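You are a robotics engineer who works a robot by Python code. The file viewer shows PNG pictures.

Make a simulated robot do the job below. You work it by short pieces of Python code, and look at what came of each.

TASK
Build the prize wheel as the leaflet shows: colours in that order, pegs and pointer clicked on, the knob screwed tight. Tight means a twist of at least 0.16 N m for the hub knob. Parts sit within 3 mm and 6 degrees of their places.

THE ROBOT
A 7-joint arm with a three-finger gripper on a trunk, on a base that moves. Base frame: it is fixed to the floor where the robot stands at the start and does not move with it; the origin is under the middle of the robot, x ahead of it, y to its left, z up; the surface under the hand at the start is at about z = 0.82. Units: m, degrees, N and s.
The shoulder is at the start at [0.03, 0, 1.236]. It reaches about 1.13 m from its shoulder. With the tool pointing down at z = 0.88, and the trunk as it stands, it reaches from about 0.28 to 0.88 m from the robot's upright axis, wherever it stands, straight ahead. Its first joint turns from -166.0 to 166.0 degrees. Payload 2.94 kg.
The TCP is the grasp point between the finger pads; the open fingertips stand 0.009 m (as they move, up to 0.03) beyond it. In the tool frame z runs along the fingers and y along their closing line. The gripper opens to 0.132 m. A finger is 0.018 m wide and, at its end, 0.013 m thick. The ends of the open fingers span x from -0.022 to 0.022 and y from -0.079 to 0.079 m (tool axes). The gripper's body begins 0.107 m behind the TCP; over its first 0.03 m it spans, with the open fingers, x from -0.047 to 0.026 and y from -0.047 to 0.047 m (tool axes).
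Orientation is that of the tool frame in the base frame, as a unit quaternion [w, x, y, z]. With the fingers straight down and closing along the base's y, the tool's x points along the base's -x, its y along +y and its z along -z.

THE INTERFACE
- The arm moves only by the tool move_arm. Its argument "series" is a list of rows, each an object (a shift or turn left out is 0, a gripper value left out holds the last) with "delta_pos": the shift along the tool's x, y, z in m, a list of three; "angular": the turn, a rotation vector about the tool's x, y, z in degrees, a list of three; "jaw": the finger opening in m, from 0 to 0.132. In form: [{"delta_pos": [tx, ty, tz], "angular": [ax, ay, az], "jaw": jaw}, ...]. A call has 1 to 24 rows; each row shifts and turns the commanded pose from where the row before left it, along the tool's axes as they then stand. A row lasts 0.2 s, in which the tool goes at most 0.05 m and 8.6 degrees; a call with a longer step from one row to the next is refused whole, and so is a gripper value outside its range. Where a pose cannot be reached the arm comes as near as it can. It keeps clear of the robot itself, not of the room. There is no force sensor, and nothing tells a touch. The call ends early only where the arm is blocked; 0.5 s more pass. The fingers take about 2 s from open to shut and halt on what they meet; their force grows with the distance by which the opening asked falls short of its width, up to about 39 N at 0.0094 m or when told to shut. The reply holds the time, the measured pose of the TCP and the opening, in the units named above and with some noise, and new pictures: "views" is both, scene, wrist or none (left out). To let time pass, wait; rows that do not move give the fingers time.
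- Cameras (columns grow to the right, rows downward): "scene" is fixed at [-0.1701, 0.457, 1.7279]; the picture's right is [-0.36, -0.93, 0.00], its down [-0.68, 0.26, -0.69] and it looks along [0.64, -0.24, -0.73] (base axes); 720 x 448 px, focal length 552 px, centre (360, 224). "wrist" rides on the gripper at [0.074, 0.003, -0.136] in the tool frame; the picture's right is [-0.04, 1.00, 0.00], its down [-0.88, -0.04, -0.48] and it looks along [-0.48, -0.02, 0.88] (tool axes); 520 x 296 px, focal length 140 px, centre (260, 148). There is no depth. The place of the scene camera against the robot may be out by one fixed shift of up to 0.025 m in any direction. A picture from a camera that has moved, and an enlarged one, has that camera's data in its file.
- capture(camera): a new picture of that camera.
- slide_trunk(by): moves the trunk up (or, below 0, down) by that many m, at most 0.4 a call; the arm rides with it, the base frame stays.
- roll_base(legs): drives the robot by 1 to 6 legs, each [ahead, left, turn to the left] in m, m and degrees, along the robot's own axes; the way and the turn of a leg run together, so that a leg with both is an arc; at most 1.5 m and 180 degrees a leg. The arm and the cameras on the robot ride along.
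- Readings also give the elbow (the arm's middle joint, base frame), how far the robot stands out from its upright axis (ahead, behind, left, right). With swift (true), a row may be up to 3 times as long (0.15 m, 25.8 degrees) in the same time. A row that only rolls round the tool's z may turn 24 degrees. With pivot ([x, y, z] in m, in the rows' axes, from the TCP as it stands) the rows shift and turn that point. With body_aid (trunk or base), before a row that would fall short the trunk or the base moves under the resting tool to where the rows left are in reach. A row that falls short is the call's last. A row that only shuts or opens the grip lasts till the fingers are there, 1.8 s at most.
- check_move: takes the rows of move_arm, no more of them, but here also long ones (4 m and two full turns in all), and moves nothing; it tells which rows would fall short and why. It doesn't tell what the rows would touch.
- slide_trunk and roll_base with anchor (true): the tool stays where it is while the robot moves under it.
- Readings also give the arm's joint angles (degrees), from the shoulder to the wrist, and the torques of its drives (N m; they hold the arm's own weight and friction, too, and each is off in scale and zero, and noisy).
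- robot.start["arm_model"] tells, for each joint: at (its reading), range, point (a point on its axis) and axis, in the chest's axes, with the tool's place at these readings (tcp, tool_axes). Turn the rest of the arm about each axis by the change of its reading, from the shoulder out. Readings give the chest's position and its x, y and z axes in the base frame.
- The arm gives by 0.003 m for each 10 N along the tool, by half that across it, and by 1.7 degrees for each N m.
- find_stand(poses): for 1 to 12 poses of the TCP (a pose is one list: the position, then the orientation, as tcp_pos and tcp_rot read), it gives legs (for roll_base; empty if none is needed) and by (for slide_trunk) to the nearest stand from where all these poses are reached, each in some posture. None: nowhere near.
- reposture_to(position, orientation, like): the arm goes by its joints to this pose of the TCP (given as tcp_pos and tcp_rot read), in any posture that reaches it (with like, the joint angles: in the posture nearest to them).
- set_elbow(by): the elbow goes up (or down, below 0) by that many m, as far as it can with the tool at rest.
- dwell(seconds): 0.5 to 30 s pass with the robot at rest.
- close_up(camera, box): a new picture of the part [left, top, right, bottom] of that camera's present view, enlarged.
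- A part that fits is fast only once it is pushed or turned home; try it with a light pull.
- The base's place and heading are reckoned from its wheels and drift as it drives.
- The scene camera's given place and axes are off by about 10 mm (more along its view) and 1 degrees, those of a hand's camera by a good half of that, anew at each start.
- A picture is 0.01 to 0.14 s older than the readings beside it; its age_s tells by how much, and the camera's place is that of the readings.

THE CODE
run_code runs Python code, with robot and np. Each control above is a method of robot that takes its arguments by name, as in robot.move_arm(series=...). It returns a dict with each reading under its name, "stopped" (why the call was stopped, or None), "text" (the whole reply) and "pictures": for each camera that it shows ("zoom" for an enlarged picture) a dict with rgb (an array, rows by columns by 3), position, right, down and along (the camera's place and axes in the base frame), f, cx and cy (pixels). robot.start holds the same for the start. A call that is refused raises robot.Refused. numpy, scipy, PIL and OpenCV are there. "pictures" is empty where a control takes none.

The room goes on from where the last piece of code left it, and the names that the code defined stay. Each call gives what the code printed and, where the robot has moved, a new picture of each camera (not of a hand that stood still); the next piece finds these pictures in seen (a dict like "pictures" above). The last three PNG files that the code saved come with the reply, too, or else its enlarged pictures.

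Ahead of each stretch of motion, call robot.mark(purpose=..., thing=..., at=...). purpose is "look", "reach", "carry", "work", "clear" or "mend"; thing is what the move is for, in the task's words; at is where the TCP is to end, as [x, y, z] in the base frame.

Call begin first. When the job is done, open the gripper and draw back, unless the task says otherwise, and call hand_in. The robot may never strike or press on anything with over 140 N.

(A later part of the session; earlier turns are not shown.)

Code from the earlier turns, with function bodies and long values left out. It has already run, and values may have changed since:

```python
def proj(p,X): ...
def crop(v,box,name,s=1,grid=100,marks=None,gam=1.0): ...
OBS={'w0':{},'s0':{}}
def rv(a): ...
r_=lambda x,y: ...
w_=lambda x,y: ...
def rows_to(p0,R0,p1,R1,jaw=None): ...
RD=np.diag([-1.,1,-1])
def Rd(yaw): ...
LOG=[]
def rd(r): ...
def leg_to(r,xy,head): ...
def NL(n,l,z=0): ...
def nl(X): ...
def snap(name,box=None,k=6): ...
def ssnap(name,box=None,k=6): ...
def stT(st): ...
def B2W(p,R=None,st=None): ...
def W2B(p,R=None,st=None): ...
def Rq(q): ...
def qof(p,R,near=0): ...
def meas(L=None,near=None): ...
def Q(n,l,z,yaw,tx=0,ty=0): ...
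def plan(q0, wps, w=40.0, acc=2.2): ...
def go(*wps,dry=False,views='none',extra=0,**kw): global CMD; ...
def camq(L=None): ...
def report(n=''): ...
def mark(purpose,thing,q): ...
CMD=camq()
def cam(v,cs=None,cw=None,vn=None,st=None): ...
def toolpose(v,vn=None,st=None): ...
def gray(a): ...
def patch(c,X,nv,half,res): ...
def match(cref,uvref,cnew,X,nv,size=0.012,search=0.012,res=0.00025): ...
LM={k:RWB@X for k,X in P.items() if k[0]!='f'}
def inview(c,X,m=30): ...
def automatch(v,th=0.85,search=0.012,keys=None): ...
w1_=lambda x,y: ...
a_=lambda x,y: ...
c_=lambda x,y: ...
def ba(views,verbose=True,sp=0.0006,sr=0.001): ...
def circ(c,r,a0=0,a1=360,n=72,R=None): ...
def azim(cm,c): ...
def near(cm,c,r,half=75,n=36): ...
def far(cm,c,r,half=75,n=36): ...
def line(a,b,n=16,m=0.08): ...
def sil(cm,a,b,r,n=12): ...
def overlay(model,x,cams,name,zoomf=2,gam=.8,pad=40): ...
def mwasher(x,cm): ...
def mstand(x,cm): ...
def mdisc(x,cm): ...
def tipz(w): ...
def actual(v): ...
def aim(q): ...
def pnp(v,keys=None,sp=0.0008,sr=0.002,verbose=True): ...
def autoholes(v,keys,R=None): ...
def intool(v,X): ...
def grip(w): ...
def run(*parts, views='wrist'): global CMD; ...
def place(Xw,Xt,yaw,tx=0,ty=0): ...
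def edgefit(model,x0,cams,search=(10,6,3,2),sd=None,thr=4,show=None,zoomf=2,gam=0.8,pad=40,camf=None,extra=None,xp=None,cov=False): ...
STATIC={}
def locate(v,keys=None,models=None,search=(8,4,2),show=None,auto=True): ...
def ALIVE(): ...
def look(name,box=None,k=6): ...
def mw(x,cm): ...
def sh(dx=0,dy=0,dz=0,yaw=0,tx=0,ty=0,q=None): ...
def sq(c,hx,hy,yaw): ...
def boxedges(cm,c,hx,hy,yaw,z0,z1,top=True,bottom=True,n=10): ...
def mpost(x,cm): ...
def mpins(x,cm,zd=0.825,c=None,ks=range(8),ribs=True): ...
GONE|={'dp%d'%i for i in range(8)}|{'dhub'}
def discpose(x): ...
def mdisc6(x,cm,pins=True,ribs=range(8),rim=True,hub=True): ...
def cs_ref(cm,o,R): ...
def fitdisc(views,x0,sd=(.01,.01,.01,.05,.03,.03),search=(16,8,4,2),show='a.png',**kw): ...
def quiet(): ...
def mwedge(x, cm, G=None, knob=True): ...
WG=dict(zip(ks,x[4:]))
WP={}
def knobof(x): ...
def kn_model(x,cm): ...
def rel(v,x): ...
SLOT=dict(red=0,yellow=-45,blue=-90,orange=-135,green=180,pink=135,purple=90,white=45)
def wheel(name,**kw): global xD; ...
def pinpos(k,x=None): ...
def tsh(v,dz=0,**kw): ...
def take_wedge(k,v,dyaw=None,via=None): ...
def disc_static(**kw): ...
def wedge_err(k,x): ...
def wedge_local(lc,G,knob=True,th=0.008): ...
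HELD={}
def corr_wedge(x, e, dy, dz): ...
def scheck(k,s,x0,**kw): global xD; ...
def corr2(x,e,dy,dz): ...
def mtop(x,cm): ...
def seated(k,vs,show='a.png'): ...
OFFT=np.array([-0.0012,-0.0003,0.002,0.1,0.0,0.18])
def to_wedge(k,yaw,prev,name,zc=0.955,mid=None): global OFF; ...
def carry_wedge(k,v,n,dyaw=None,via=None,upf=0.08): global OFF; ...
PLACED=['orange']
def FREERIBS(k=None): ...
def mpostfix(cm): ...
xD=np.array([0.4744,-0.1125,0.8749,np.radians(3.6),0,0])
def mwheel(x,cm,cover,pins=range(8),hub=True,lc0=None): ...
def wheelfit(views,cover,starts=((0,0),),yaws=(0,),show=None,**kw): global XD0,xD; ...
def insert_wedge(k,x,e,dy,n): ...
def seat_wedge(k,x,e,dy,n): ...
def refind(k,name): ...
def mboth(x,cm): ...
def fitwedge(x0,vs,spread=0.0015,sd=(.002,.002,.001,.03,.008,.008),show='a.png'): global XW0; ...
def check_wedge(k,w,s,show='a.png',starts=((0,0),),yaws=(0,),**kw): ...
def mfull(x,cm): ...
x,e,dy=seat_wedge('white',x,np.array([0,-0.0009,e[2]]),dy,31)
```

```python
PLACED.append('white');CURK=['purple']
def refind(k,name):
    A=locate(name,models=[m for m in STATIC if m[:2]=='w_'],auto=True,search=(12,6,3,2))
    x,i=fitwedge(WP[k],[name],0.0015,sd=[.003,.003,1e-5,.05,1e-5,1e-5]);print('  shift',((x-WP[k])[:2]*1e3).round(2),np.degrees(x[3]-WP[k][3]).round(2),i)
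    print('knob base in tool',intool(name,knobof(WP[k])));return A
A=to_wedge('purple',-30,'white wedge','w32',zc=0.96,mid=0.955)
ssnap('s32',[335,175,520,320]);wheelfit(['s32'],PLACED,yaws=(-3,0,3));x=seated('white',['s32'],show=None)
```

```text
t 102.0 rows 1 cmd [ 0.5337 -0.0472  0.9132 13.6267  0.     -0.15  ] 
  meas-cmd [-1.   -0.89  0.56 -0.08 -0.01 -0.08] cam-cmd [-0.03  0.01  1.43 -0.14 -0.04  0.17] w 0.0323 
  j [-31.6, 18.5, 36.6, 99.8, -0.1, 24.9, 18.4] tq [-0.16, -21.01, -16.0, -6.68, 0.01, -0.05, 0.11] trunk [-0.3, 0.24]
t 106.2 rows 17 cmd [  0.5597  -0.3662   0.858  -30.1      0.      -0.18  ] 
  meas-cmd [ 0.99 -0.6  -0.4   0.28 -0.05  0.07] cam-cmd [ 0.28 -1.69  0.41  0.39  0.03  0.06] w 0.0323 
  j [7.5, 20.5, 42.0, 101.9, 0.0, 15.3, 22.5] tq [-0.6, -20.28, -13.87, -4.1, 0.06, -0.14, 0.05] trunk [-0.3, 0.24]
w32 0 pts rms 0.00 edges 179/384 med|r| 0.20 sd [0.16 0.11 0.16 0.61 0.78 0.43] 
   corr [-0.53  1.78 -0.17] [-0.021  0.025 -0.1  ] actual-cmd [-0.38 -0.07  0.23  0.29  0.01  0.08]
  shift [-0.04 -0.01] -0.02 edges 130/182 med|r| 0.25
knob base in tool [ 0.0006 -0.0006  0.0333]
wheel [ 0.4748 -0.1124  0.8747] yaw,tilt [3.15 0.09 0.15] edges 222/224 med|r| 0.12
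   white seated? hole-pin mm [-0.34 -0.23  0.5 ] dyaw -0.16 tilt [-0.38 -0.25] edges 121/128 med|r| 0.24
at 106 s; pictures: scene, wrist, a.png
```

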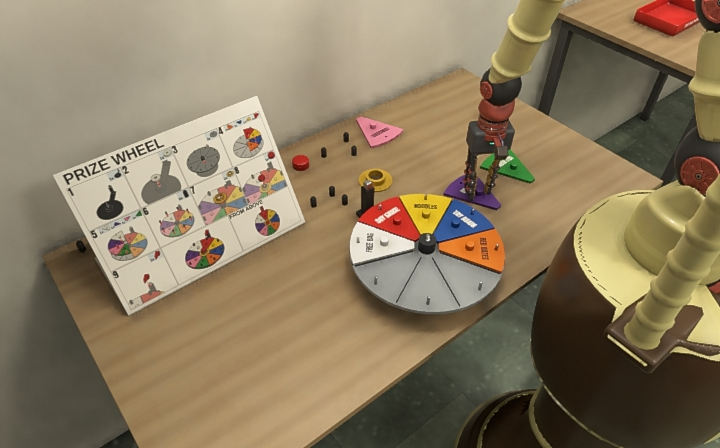

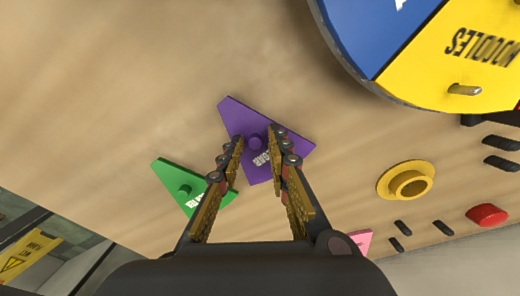

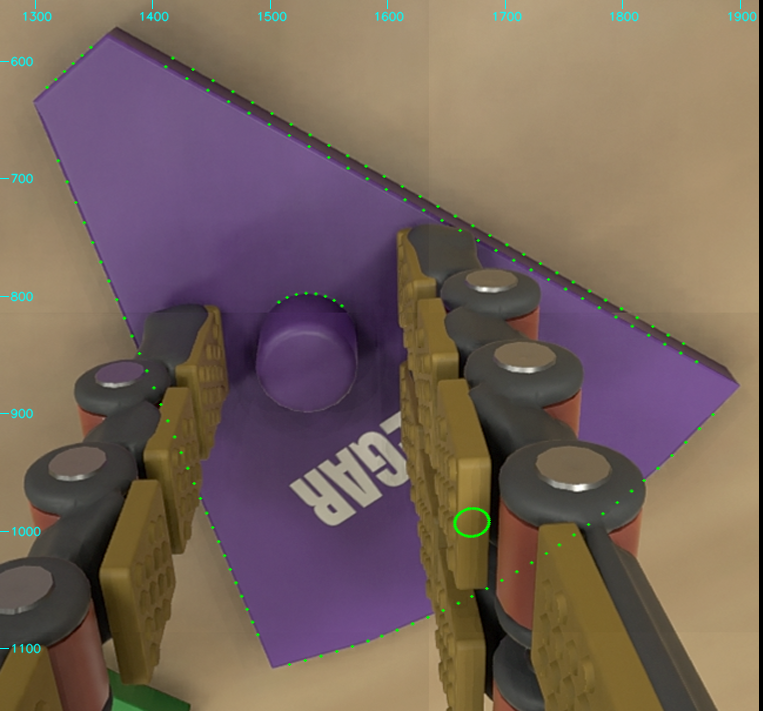

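```python
OFFW=np.array([-0.0007,0.0003,0.0014,-0.0,0.0,0.15])
x,e,dy=carry_wedge('purple','w32',33,upf=0.02)
```

```text
t 107.5 rows 2 cmd [  0.5586  -0.3669   0.8567 -30.1      0.      -0.18  ] 
  meas-cmd [ 0.27 -1.46  0.17 -0.17 -0.05  0.08] cam-cmd [ 0.72 -1.54 -0.95 -0.03  0.04  0.17] w 0.0169 
  j [7.6, 20.6, 42.1, 101.8, 0.1, 15.3, 22.6] tq [-0.77, -20.55, -14.3, -4.82, -0.15, -0.02, -0.02] trunk [-0.3, 0.24]
t 111.7 rows 18 cmd [ 0.4711 -0.025   0.9396 57.6406  0.     -0.15  ] 
  meas-cmd [-2.67 -0.17  2.2   0.24  0.    0.15] cam-cmd [-3.02  0.19  1.77  0.18  0.11  0.22] w 0.0169 
  j [-38.4, 11.7, 38.0, 105.8, 0.0, 24.1, -19.2] tq [0.23, -20.42, -16.59, -7.05, -0.2, 0.18, 0.1] trunk [-0.3, 0.24]
wheel [ 0.4748 -0.1125  0.8746] yaw,tilt [3.15 0.05 0.16] edges 175/190 med|r| 0.10
w33 0 pts rms 0.00 edges 119/432 med|r| 0.26 sd [0.21 0.2  0.11 1.01 0.99 0.21] 
   corr [ 0.76 -1.06  0.16] [-0.012  0.014  0.034] actual-cmd [-2.34 -0.88  1.9   0.22  0.1   0.23]
   hole-pin mm [-2.11 -0.88 26.23] dyaw 0.33 tilt [-0.24 -0.24] edges 274/394 med|r| 0.45 knob in tool [-0.1  0.7 32.5]
at 112 s; pictures: scene, wrist, a.png
```

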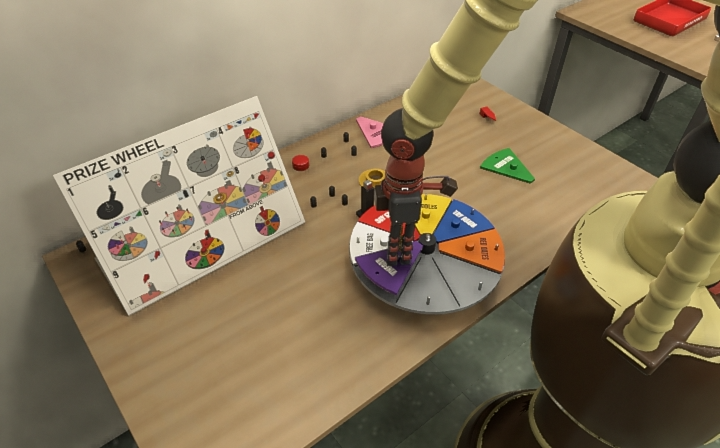

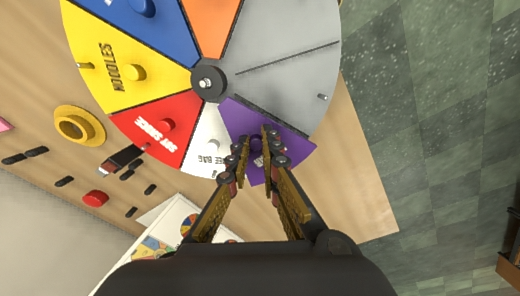

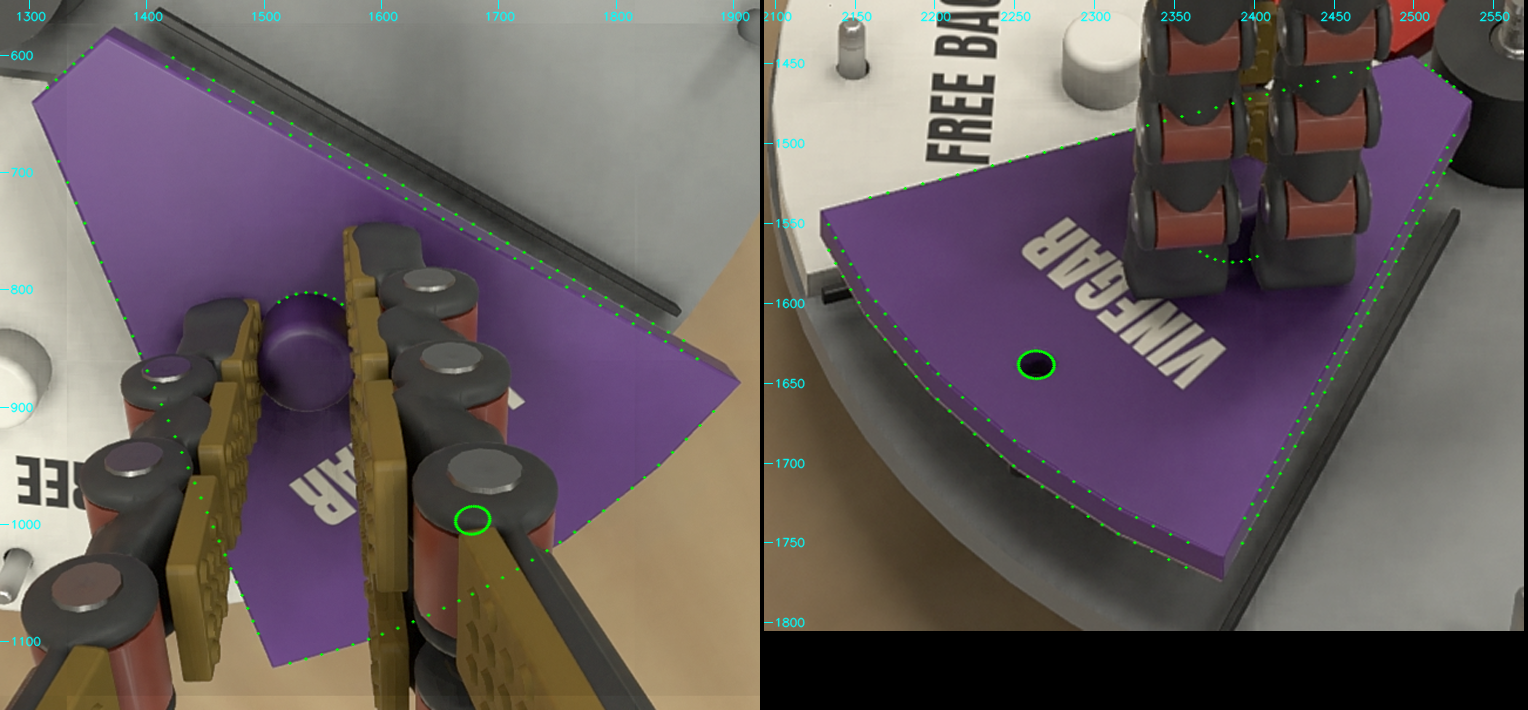

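```python
def wheelmarks(w,s,cols=None,th=0.9):
    o,R=discpose(xD);cs_=cam(s);cw_=cam(w);n=0
    for c in cols or PLACED:
        for j,t in enumerate((-0.016,0,0.016)):
            a=np.radians(SLOT[c]);X=o+R@rv([0,0,a])@np.array([0.117,t,0.0081]);k='m%d_%s_%s'%(j,w,c+'W')
            if not(inview(cs_,X) and inview(cw_,X)): continue
            u,sc=match(cs_,proj(cs_,X),cw_,X,R[:,2],size=0.007,search=0.005,res=0.0002)
            if sc>th: LM[k]=X;OBS[w][k]=u;n+=1
    return n
def check_wedge(k,w,s,show='a.png',starts=((0,0),),yaws=(0,),**kw):
    cover=PLACED+[k];pins=[i for i in range(8) if i!=(SLOT[k]//45)%8]
    wheelfit([s],cover,starts,yaws,pins=pins)
    STATIC['disc']=lambda cm,x=xD.copy():mwheel(x,cm,cover,pins=pins)
    wheelmarks(w,s)
    A=locate(w,models=['disc']+[m for m in STATIC if m[:2]=='w_'],auto=True,search=(6,3,2))
    o,R=toolpose(w)
    if k not in HELD:
        a=np.radians(SLOT[k])+xD[3];x0=np.r_[o+R@[0,0.0005,0.032]+0.054*np.array([np.cos(a),np.sin(a),0]),a,0,0];sp=0.0015
    else:
        t,Rr=HELD[k];Rw=R@Rr;qq=qof(np.zeros(3),Rw@RD);x0=np.r_[o+R@t,np.radians(qq[3:])];sp=0
    x,i=fitwedge(x0,[w,s],sp,show=show);e,dy=wedge_err(k,x)
    print('   hole-pin mm',(e*1e3).round(2),'dyaw %.2f'%dy,'tilt',np.degrees(x[4:]).round(2),i,'knob in tool',(intool(w,knobof(x))*1e3).round(1))
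    HELD[k]=rel(w,x);return x,e,dy
x,e,dy=check_wedge('purple','w33','s33',show=None)
x,e,dy=insert_wedge('purple',x,e,dy,34)
```

```text
wheel [ 0.4748 -0.1125  0.8746] yaw,tilt [3.15 0.05 0.16] edges 175/190 med|r| 0.10
w33 5 pts rms 0.49 edges 122/432 med|r| 0.45 sd [0.13 0.13 0.06 0.6  0.59 0.2 ] 
   corr [ 0.85 -0.87  0.28] [-0.098  0.032  0.022] actual-cmd [-2.27 -0.9   1.92  0.21  0.01  0.25]
   hole-pin mm [-2.04 -0.93 26.12] dyaw 0.32 tilt [-0.27 -0.25] edges 275/394 med|r| 0.46 knob in tool [-0.1  0.7 32.6]
t 112.5 rows 1 cmd [ 0.4723 -0.0243  0.937  57.3227  0.     -0.15  ] 
  meas-cmd [-2.09 -0.78  0.22 -0.1  -0.04  0.26] cam-cmd [-1.62  0.51  0.53  0.03  0.01  0.29] w 0.0169 
  j [-38.3, 12.3, 38.1, 105.4, -0.1, 23.9, -18.8] tq [-0.53, -20.84, -16.65, -6.56, -0.02, 0.14, 0.03] trunk [-0.3, 0.24]
wheel [ 0.4748 -0.1124  0.8746] yaw,tilt [3.15 0.06 0.17] edges 175/190 med|r| 0.10
w34c 5 pts rms 0.50 edges 117/432 med|r| 0.48 sd [0.13 0.13 0.06 0.6  0.59 0.2 ] 
   corr [-0.17 -1.54  0.29] [-0.08   0.029  0.004] actual-cmd [-1.86 -1.21  0.72  0.03 -0.07  0.32]
   hole-pin mm [ 0.   -0.68 22.24] dyaw -0.15 tilt [-0.4  -0.13] edges 288/394 med|r| 0.46 knob in tool [-0.   0.7 32.6]
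t 113.8 rows 2 cmd [ 0.4725 -0.0237  0.9302 57.477   0.     -0.15  ] 
  meas-cmd [ 0.51 -0.94  1.27 -0.26 -0.04  0.26] cam-cmd [-1.51 -0.16 -0.66 -0.1  -0.07  0.22] w 0.0169 
  j [-38.2, 13.1, 38.5, 104.9, -0.1, 23.3, -18.9] tq [0.54, -21.88, -16.12, -6.57, 0.09, 0.02, 0.07] trunk [-0.3, 0.24]
wheel [ 0.4749 -0.1122  0.8747] yaw,tilt [2.64 0.07 0.18] edges 174/190 med|r| 0.13
w34a 5 pts rms 0.59 edges 118/432 med|r| 0.48 sd [0.12 0.12 0.06 0.58 0.58 0.19] 
   corr [ 1.1  -0.89  1.36] [-0.025  0.079 -0.024] actual-cmd [-0.57 -1.13  0.62 -0.13 -0.1   0.3 ]
   hole-pin mm [ 0.14 -0.36 15.4 ] dyaw 0.38 tilt [-0.4  -0.14] edges 282/394 med|r| 0.44 knob in tool [-0.   0.6 32.6]
t 114.9 rows 4 cmd [ 0.472  -0.0235  0.9144 57.0982  0.     -0.15  ] 
  meas-cmd [-0.72 -0.25 -0.53  0.12 -0.04  0.26] cam-cmd [-0.82 -0.55  0.34  0.29  0.04  0.24] w 0.0169 
  j [-38.2, 14.7, 39.3, 104.1, 0.0, 21.7, -18.9] tq [0.31, -21.24, -15.83, -5.94, -0.11, 0.24, 0.09] trunk [-0.3, 0.24]
wheel [ 0.4748 -0.1122  0.8747] yaw,tilt [ 2.64 -0.09  0.14] edges 175/204 med|r| 0.13
   purple seated? hole-pin mm [ 0.17 -0.13 -0.46] dyaw 0.41 tilt [-0.29 -0.69] edges 102/128 med|r| 0.20
at 115 s; pictures: scene, wrist, a.png, b.png
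```

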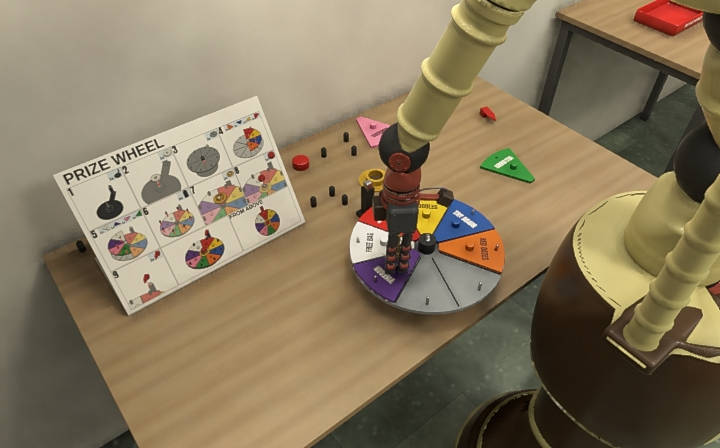

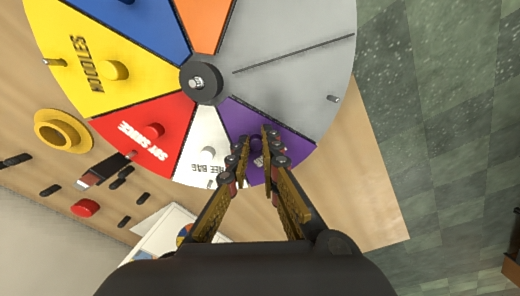

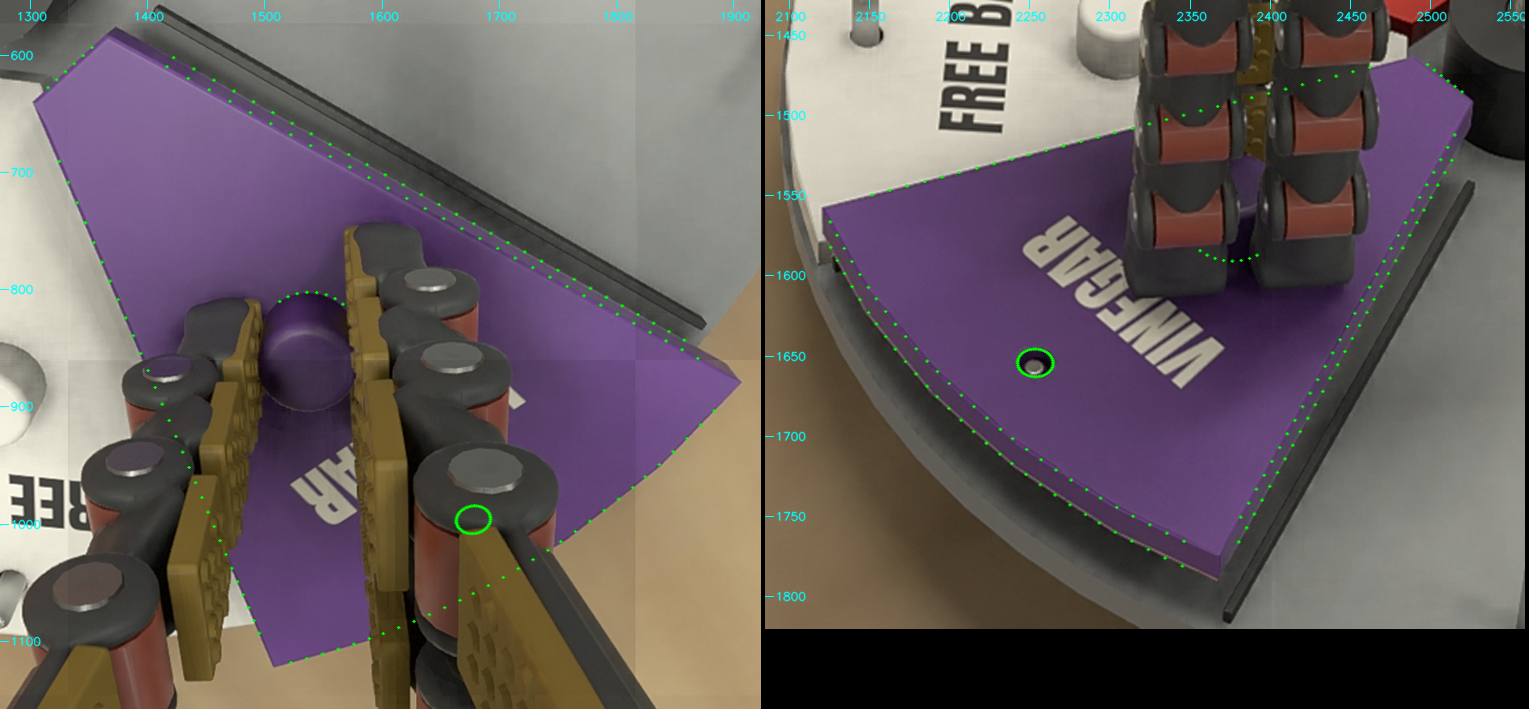

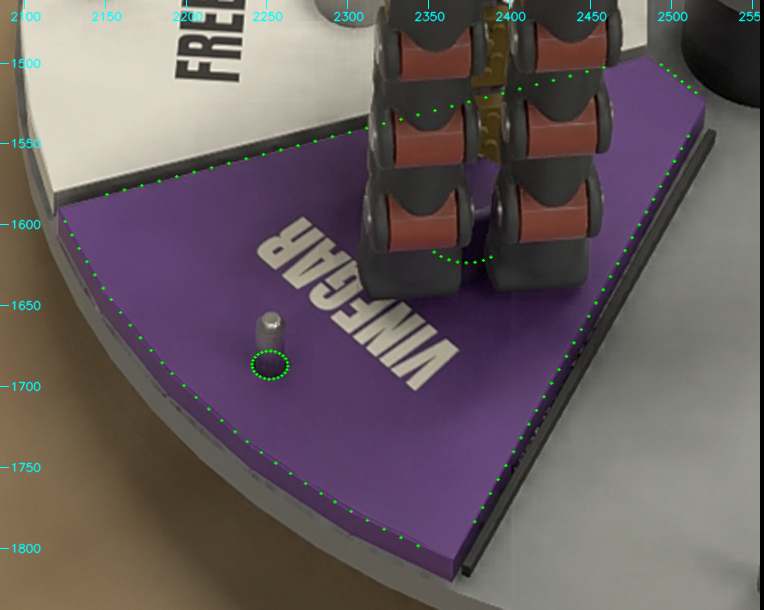

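```python
PLACED.append('purple');CURK=['pink']
mark('clear','purple wedge',sh(0,0,50))
run(0.033)
OFF=OFFT.copy();kn=knobof(WP['pink']);q=Q(kn[0],kn[1],0.860,15)
mark('reach','pink wedge',q)
up=CMD.copy();up[2]=0.985
run([dict(q=up,v=0.14,b=0.03),dict(q=aim(q+[-0.02,0.013,0.085,0,0,0]),b=0.04,v=0.2),dict(q=aim(q+[0,0,0.035,0,0,0]),v=0.1)])
look('w35');ssnap('s35',[280,0,520,320])
A=refind('pink','w35')
wheelfit(['s35'],PLACED,yaws=(-3,0,3));x=seated('purple',['s35'],show=None)
crop('w35',[0,0,3120,1776],'b.png',0.45);crop('s35',[1900,0,2900,1000],'c.png',1)
```

```text
t 115.8 rows 1 cmd [ 0.472  -0.0235  0.9144 57.0982  0.     -0.15  ] 
  meas-cmd [ 0.06 -1.44 -0.53  0.12 -0.19  0.33] cam-cmd [ 0.12  0.35  1.94  0.3  -0.1   0.31] w 0.0327 
  j [-38.2, 14.8, 39.2, 103.9, 0.0, 22.0, -18.9] tq [-1.02, -20.56, -15.26, -5.78, -0.07, 0.02, 0.12] trunk [-0.3, 0.24]
t 120.4 rows 20 cmd [ 0.9253 -0.3356  0.893  14.9     0.     -0.18  ] 
  meas-cmd [-0.25 -2.96 -0.6   0.1   0.    0.18] cam-cmd [ 0.48 -2.94 -0.3   0.03 -0.06  0.09] w 0.0327 
  j [2.2, 65.0, 12.6, 42.9, 0.0, 58.9, -16.9] tq [-0.17, -39.38, -22.51, -12.99, -0.03, 0.07, 0.06] trunk [-0.3, 0.24]
w35 1 pts rms 0.78 edges 103/256 med|r| 0.23 sd [0.23 0.25 0.17 1.14 1.09 0.76] 
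   corr [-0.58  0.4  -0.09] [ 0.012 -0.002  0.006] actual-cmd [-0.09 -2.5  -0.38  0.04 -0.04  0.08]
  shift [ 0.01 -0.02] -0.01 edges 148/176 med|r| 0.20
knob base in tool [0.0006 0.0025 0.0677]
wheel [ 0.4748 -0.1123  0.8747] yaw,tilt [2.62 0.04 0.17] edges 202/204 med|r| 0.13
   purple seated? hole-pin mm [-0.2  -0.33 -0.17] dyaw 0.42 tilt [-0.06 -0.39] edges 124/128 med|r| 0.16
at 120 s; pictures: scene, wrist, a.png, b.png, c.png
```

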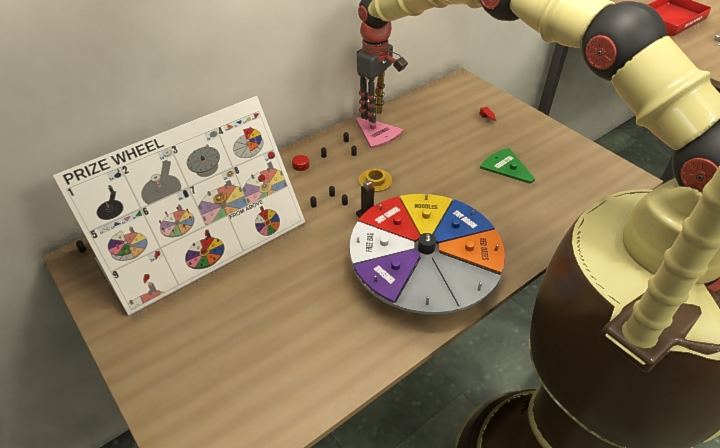

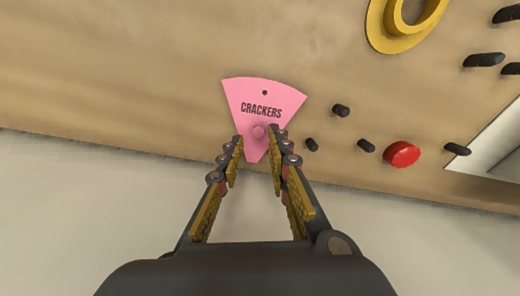

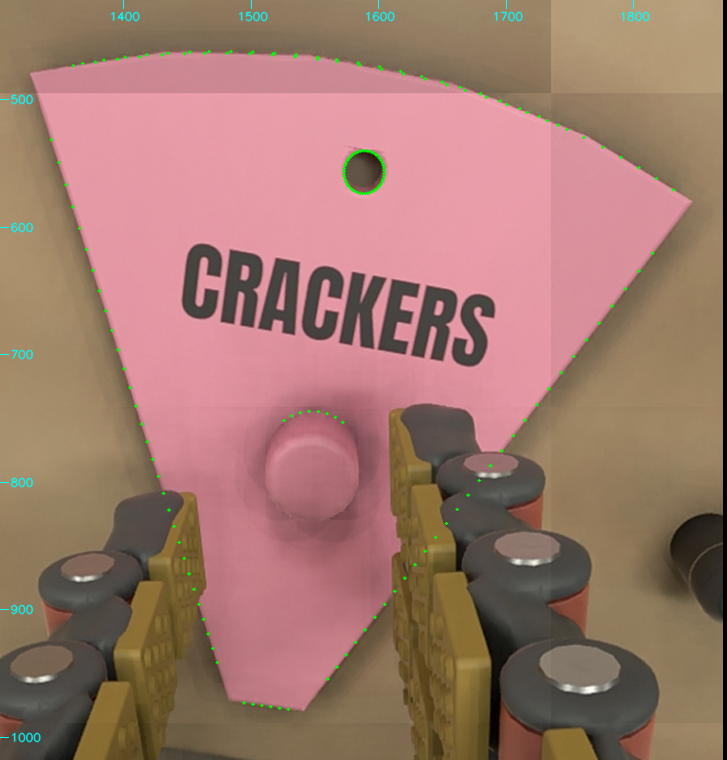

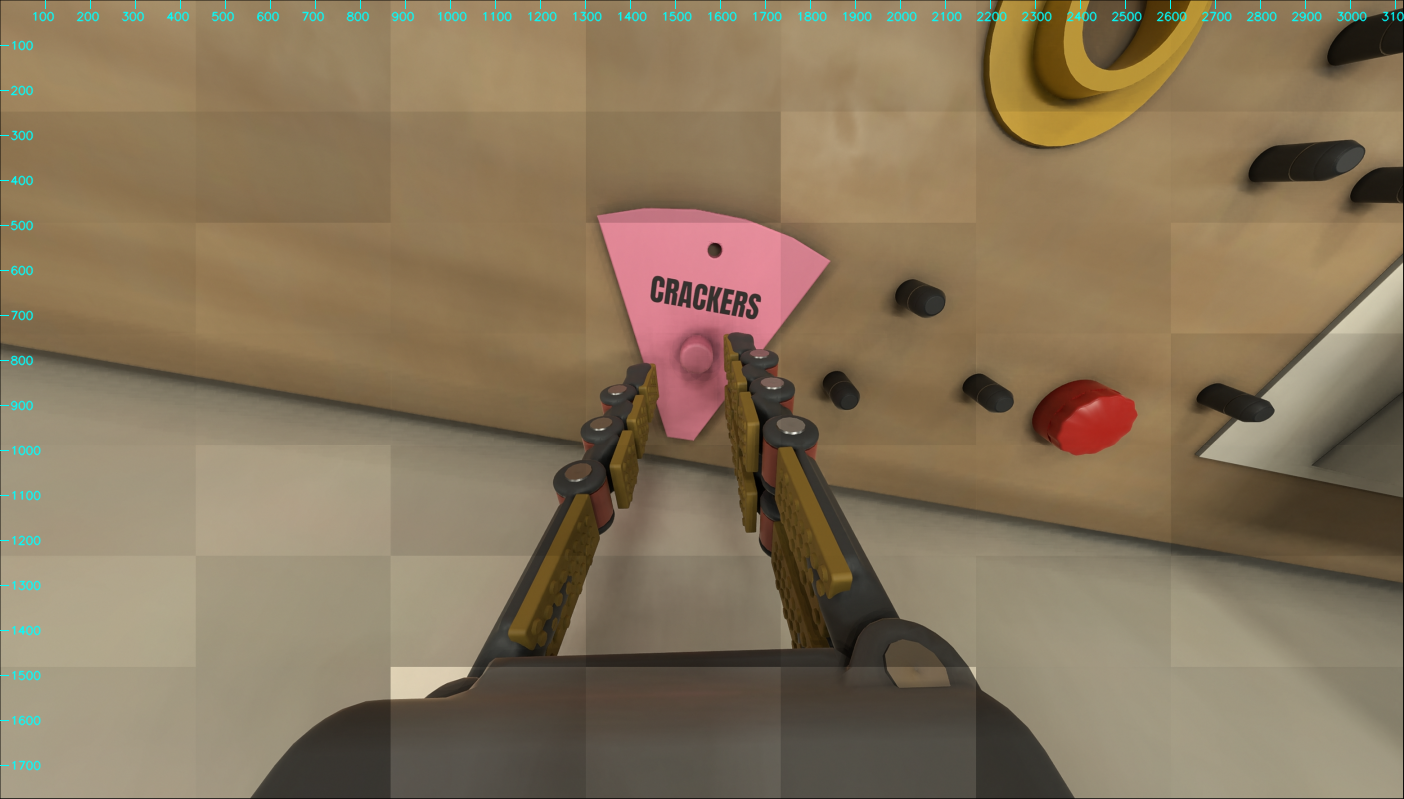

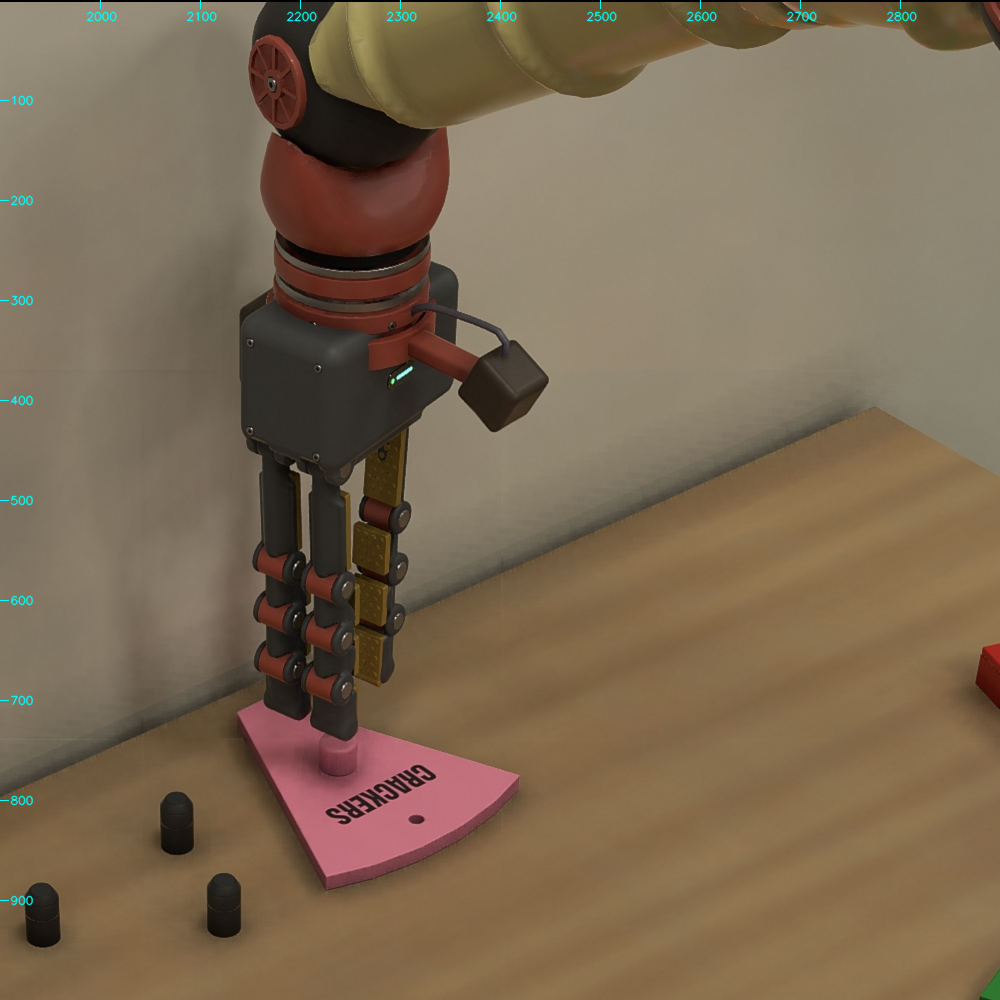

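```python
def carry_wedge(k,v,n,dyaw=None,via=None,upf=0.08,zk=0.032):
    global OFF
    g,up,q=take_wedge(k,v,dyaw)
    g[2]+=zk-0.032
    if CMD[2]-g[2]>0.012: run([dict(q=sh(0,0,14,q=g),v=0.08,b=0.005),dict(q=g,v=0.05,jaw=0.026)],0.008)
    else: run([dict(q=g,jaw=0.025)],0.008)
    if not 0.0145<LOG[-1]['width']<0.0195: print('odd width');return
    OFF=OFFW.copy();up[:2]+=(q[:2]-up[:2])*upf;up[3]+=(q[3]-up[3])*upf
    mark('carry',k+' wedge',q)
    w=[dict(q=sh(0,0,30),v=0.12,b=0.015),dict(q=up,b=0.05)]
    if via is not None: w+=via(up,q)
    run(w+[dict(q=aim(q+[0,0,0.036,0,0,0]),b=0.015),dict(q=aim(q),v=0.06)])
    STATIC.pop('w_'+k);GONE.add(k)
    look('w%d'%n,[60,0,470,240]);ssnap('s%d'%n,[335,170,520,320])
    return check_wedge(k,'w%d'%n,'s%d'%n)
OFFW=np.array([-0.001,-0.0005,0.0012,-0.0,0.0,0.15])
x,e,dy=carry_wedge('pink','w35',36,upf=0.15,zk=0.0325)
```

```text
t 123.6 rows 5 cmd [ 0.9242 -0.3338  0.8578 14.9     0.     -0.18  ] 
  meas-cmd [ 0.22 -0.02 -0.2  -0.05  0.01  0.41] cam-cmd [ 0.89  1.45 -0.99  0.16  0.08  0.36] w 0.0167 
  j [1.9, 67.9, 12.9, 41.5, 0.0, 57.3, -16.7] tq [-0.28, -39.34, -23.0, -12.09, 0.13, 0.16, 0.02] trunk [-0.3, 0.24]
t 128.7 rows 19 cmd [  0.4105  -0.0528   0.9398 -29.5515   0.      -0.15  ] 
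  meas-cmd [-0.18 -0.33 -1.7  -0.15 -0.11  0.2 ] cam-cmd [ 1.5   0.69 -1.03 -0.01  0.02  0.08] w 0.0167 
  j [-40.4, 4.5, 42.7, 112.8, -0.1, 19.7, 70.4] tq [0.43, -18.25, -15.44, -6.48, -0.09, 0.0, 0.07] trunk [-0.3, 0.24]
wheel [ 0.4749 -0.1123  0.8747] yaw,tilt [2.62 0.07 0.08] edges 149/170 med|r| 0.12
w36 12 pts rms 0.20 edges 177/270 med|r| 0.19 sd [0.06 0.06 0.08 0.17 0.26 0.19] 
   corr [-1.48 -1.19  0.24] [-0.003  0.054 -0.029] actual-cmd [-0.12 -0.54 -0.85 -0.04  0.02  0.13]
   hole-pin mm [ 1.65 -0.04 23.46] dyaw -0.41 tilt [-0.3  -0.21] edges 291/358 med|r| 0.45 knob in tool [-0.7  0.5 32.5]
at 129 s; pictures: scene, wrist, a.png
```

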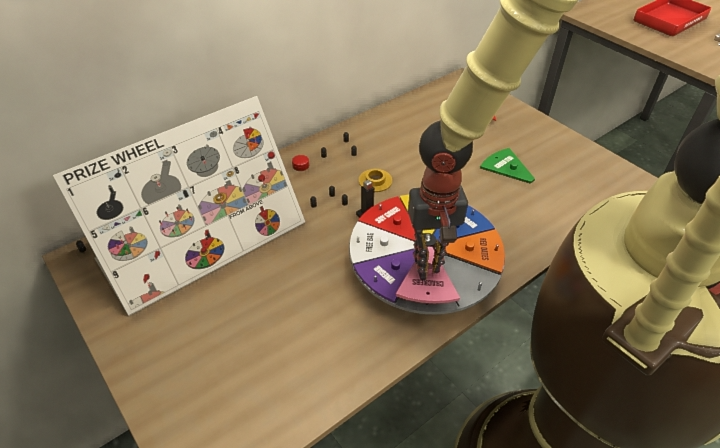

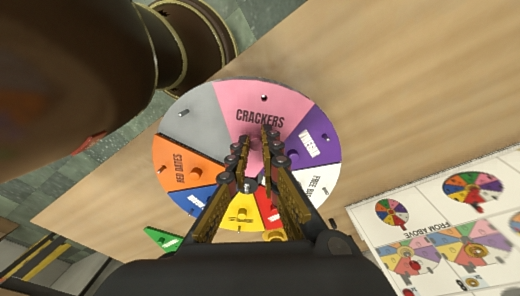

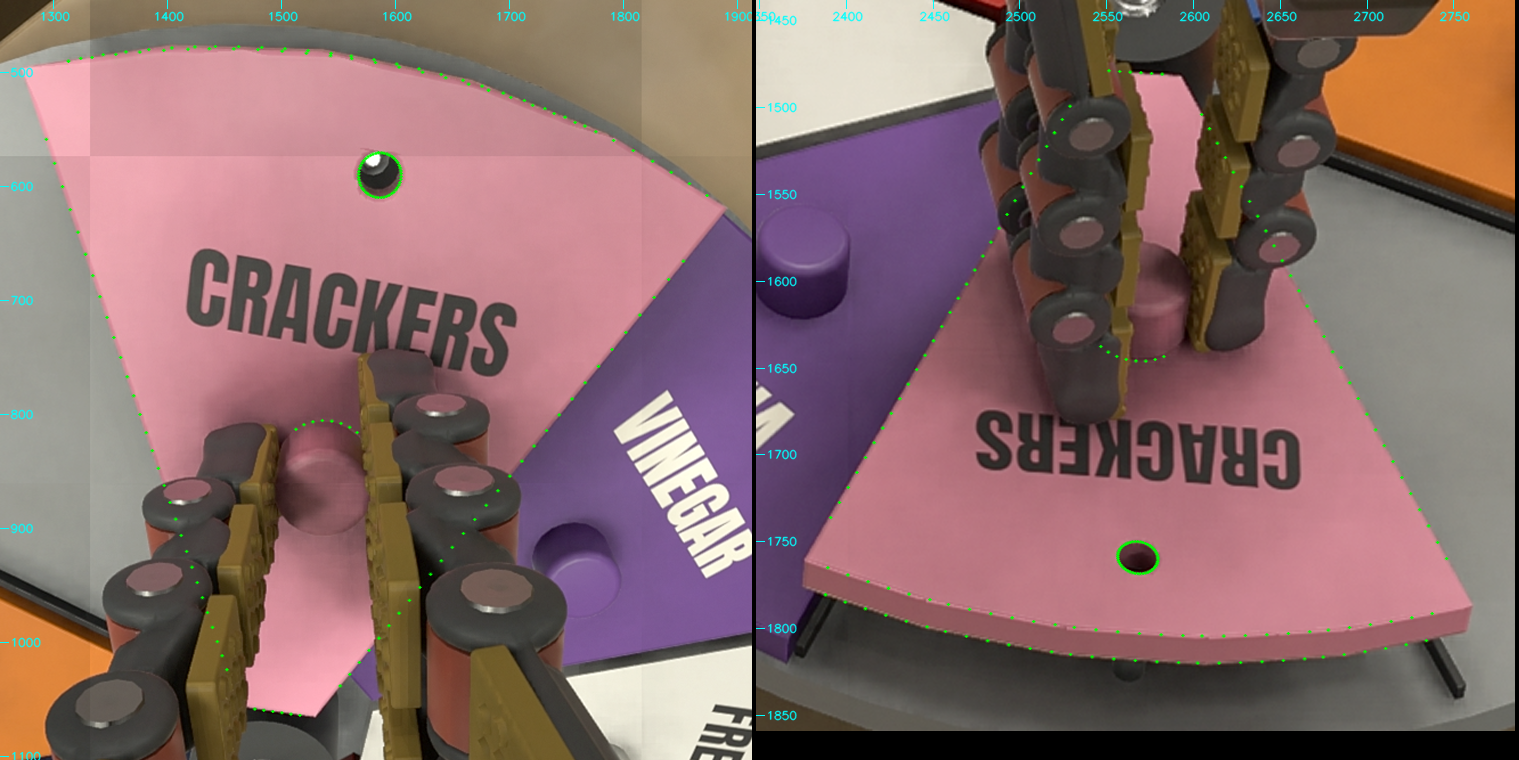

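```python
x,e,dy=insert_wedge('pink',x,e,dy,37)
```

```text
t 129.1 rows 1 cmd [  0.4095  -0.0525   0.9398 -29.1395   0.      -0.15  ] 
  meas-cmd [-0.41 -0.17 -1.6  -0.09 -0.26  0.14] cam-cmd [ 0.67  1.24 -1.19  0.14 -0.04  0.08] w 0.0167 
  j [-40.8, 4.5, 42.7, 112.8, -0.3, 19.8, 70.4] tq [-0.19, -17.42, -15.67, -6.25, 0.04, 0.07, 0.08] trunk [-0.3, 0.24]
wheel [ 0.4749 -0.1123  0.8747] yaw,tilt [2.62 0.08 0.1 ] edges 147/170 med|r| 0.13
w37c 12 pts rms 0.25 edges 182/270 med|r| 0.22 sd [0.06 0.06 0.08 0.17 0.26 0.19] 
   corr [-0.73 -0.48  0.62] [-0.047  0.05  -0.121] actual-cmd [-0.26  0.51 -0.6   0.02 -0.08  0.13]
   hole-pin mm [ 0.25  0.92 23.53] dyaw 0.06 tilt [-0.44 -0.26] edges 295/358 med|r| 0.40 knob in tool [-0.7  0.5 32.7]
t 130.0 rows 2 cmd [  0.4093  -0.0533   0.9318 -29.1989   0.      -0.15  ] 
  meas-cmd [ 0.53 -0.14 -0.57 -0.04 -0.11  0.2 ] cam-cmd [ 0.54 -0.58  0.09  0.06 -0.08  0.23] w 0.0167 
  j [-40.5, 5.2, 43.2, 112.6, -0.2, 18.9, 70.0] tq [-0.09, -18.36, -15.55, -6.11, 0.05, -0.07, 0.09] trunk [-0.3, 0.24]
wheel [ 0.4748 -0.1122  0.8753] yaw,tilt [ 2.63 -0.08 -0.06] edges 147/170 med|r| 0.17
w37a 11 pts rms 0.19 edges 171/270 med|r| 0.19 sd [0.07 0.07 0.07 0.19 0.31 0.22] 
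   corr [-0.71 -0.19  0.43] [0.021 0.002 0.029] actual-cmd [-0.16 -0.69  0.51  0.09 -0.06  0.24]
   hole-pin mm [ 0.09 -1.09 16.6 ] dyaw 0.05 tilt [-0.46 -0.18] edges 300/358 med|r| 0.40 knob in tool [-0.7  0.5 32.7]
t 131.3 rows 4 cmd [  0.4092  -0.0524   0.9148 -29.2493   0.      -0.15  ] 
  meas-cmd [ 1.39  0.78  0.83  0.02 -0.11  0.2 ] cam-cmd [ 1.   -0.97  0.21  0.12  0.04  0.15] w 0.0167 
  j [-40.7, 7.1, 44.4, 111.4, 0.1, 16.9, 70.0] tq [-0.94, -18.12, -14.18, -4.41, 0.21, 0.18, -0.09] trunk [-0.3, 0.24]
wheel [ 0.4748 -0.1122  0.875 ] yaw,tilt [ 2.55 -0.14 -0.1 ] edges 152/184 med|r| 0.14
   pink seated? hole-pin mm [ 0.13  0.18 -0.71] dyaw 0.24 tilt [-0.84 -0.98] edges 102/128 med|r| 0.45
at 131 s; pictures: scene, wrist, a.png, b.png
```

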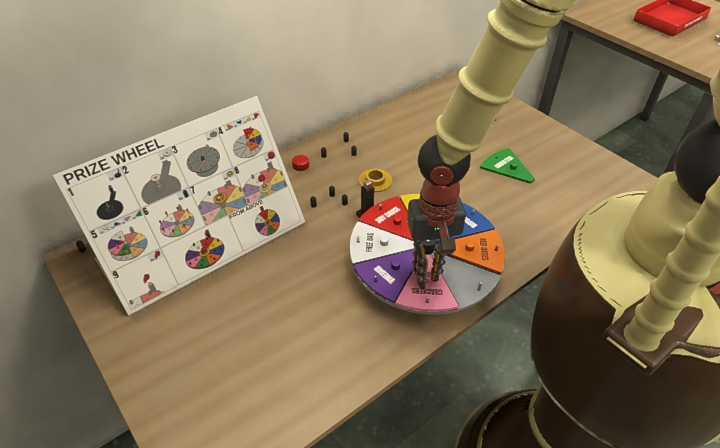

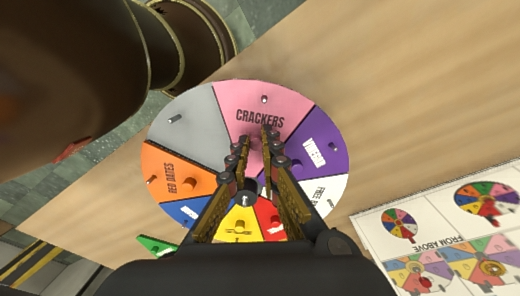

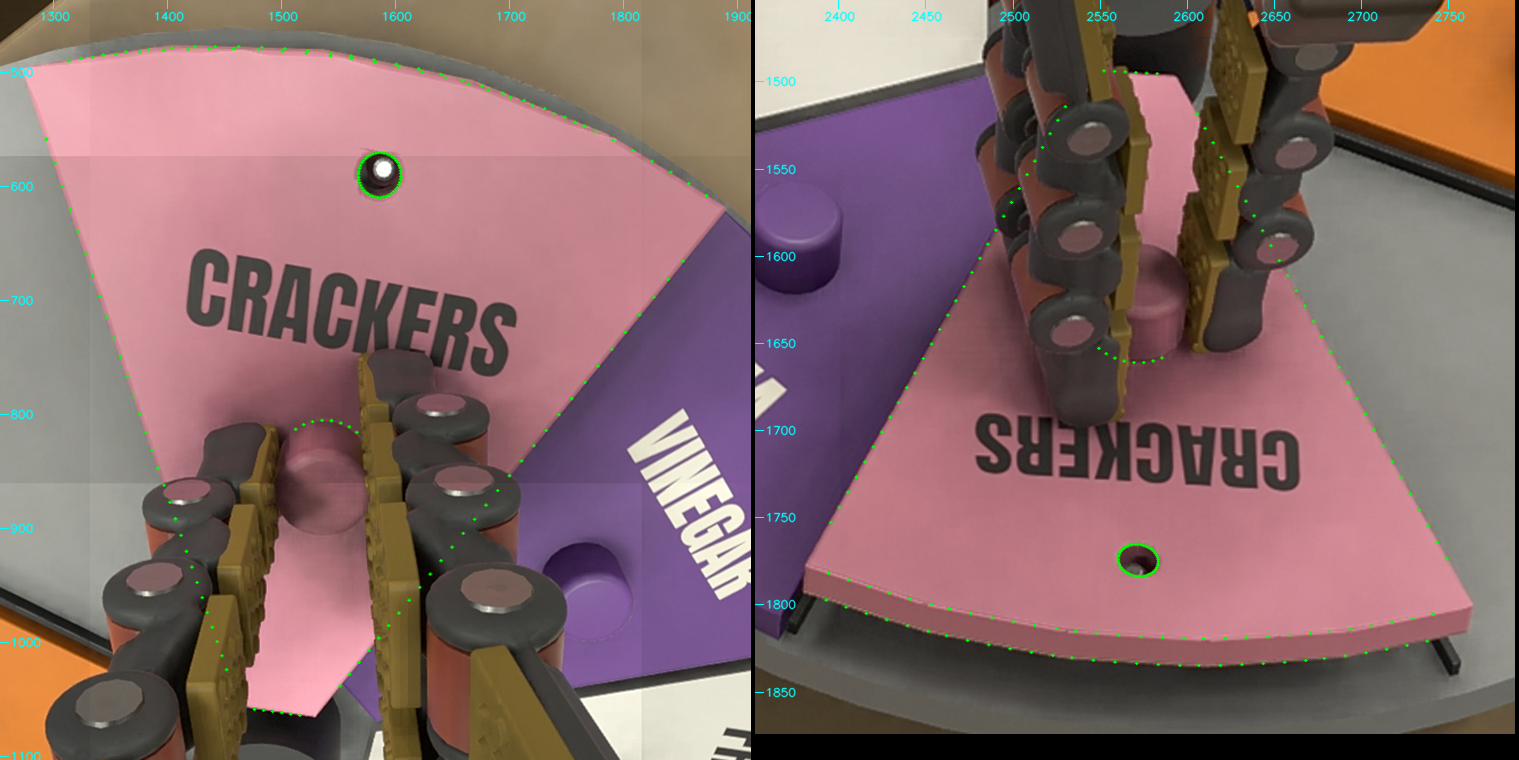

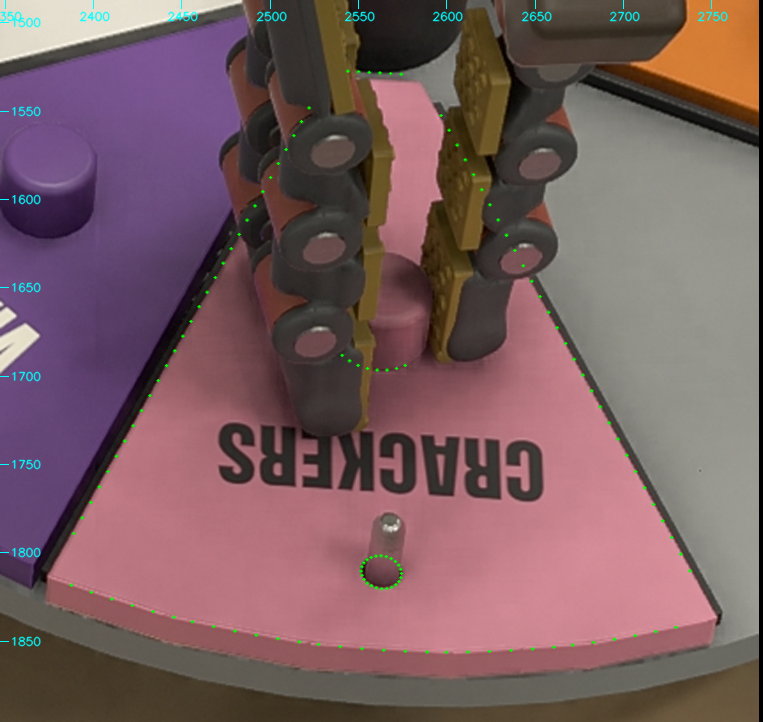

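```python
PLACED.append('pink');CURK=['green']
A=to_wedge('green',-90,'pink wedge','w38',zc=0.97,mid=0.945)
ssnap('s38',[335,175,520,320]);wheelfit(['s38'],PLACED,yaws=(-3,0,3));x=seated('pink',['s38'],show=None)
```

```text
t 132.3 rows 1 cmd [  0.4092  -0.0524   0.9148 -29.2493   0.      -0.15  ] 
  meas-cmd [ 1.73  1.2   1.33  0.02 -0.11  0.2 ] cam-cmd [ 0.19  1.14  1.83  0.13 -0.06  0.19] w 0.0323 
  j [-40.7, 7.2, 44.3, 111.3, 0.0, 17.1, 70.1] tq [0.28, -17.16, -14.41, -4.58, -0.26, 0.04, 0.08] trunk [-0.3, 0.24]
t 137.4 rows 20 cmd [  0.5727  -0.5082   0.858  -90.1      0.      -0.18  ] 
  meas-cmd [ 0.13 -2.05 -0.4  -0.07  0.16  0.16] cam-cmd [ 0.21 -3.48 -0.04 -0.11  0.18  0.11] w 0.0323 
  j [23.8, 23.7, 41.6, 93.6, 0.6, 20.8, 66.1] tq [-0.75, -24.92, -16.59, -5.88, -0.04, 0.03, 0.04] trunk [-0.3, 0.24]
w38 0 pts rms 0.00 edges 108/128 med|r| 0.21 sd [0.22 0.2  0.15 1.13 1.08 0.75] 
   corr [-0.29  2.11  0.11] [0.023 0.023 0.002] actual-cmd [-0.13 -1.31  0.05 -0.1   0.2   0.13]
  shift [-0.01  0.01] -0.01 edges 166/182 med|r| 0.21
knob base in tool [ 0.0009 -0.0011  0.0333]
wheel [ 0.4749 -0.1123  0.8746] yaw,tilt [2.52 0.05 0.1 ] edges 183/184 med|r| 0.11
   pink seated? hole-pin mm [-0.06  0.46 -0.56] dyaw 0.27 tilt [-0.39 -0.3 ] edges 116/128 med|r| 0.24
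at 137 s; pictures: scene, wrist, a.png
```

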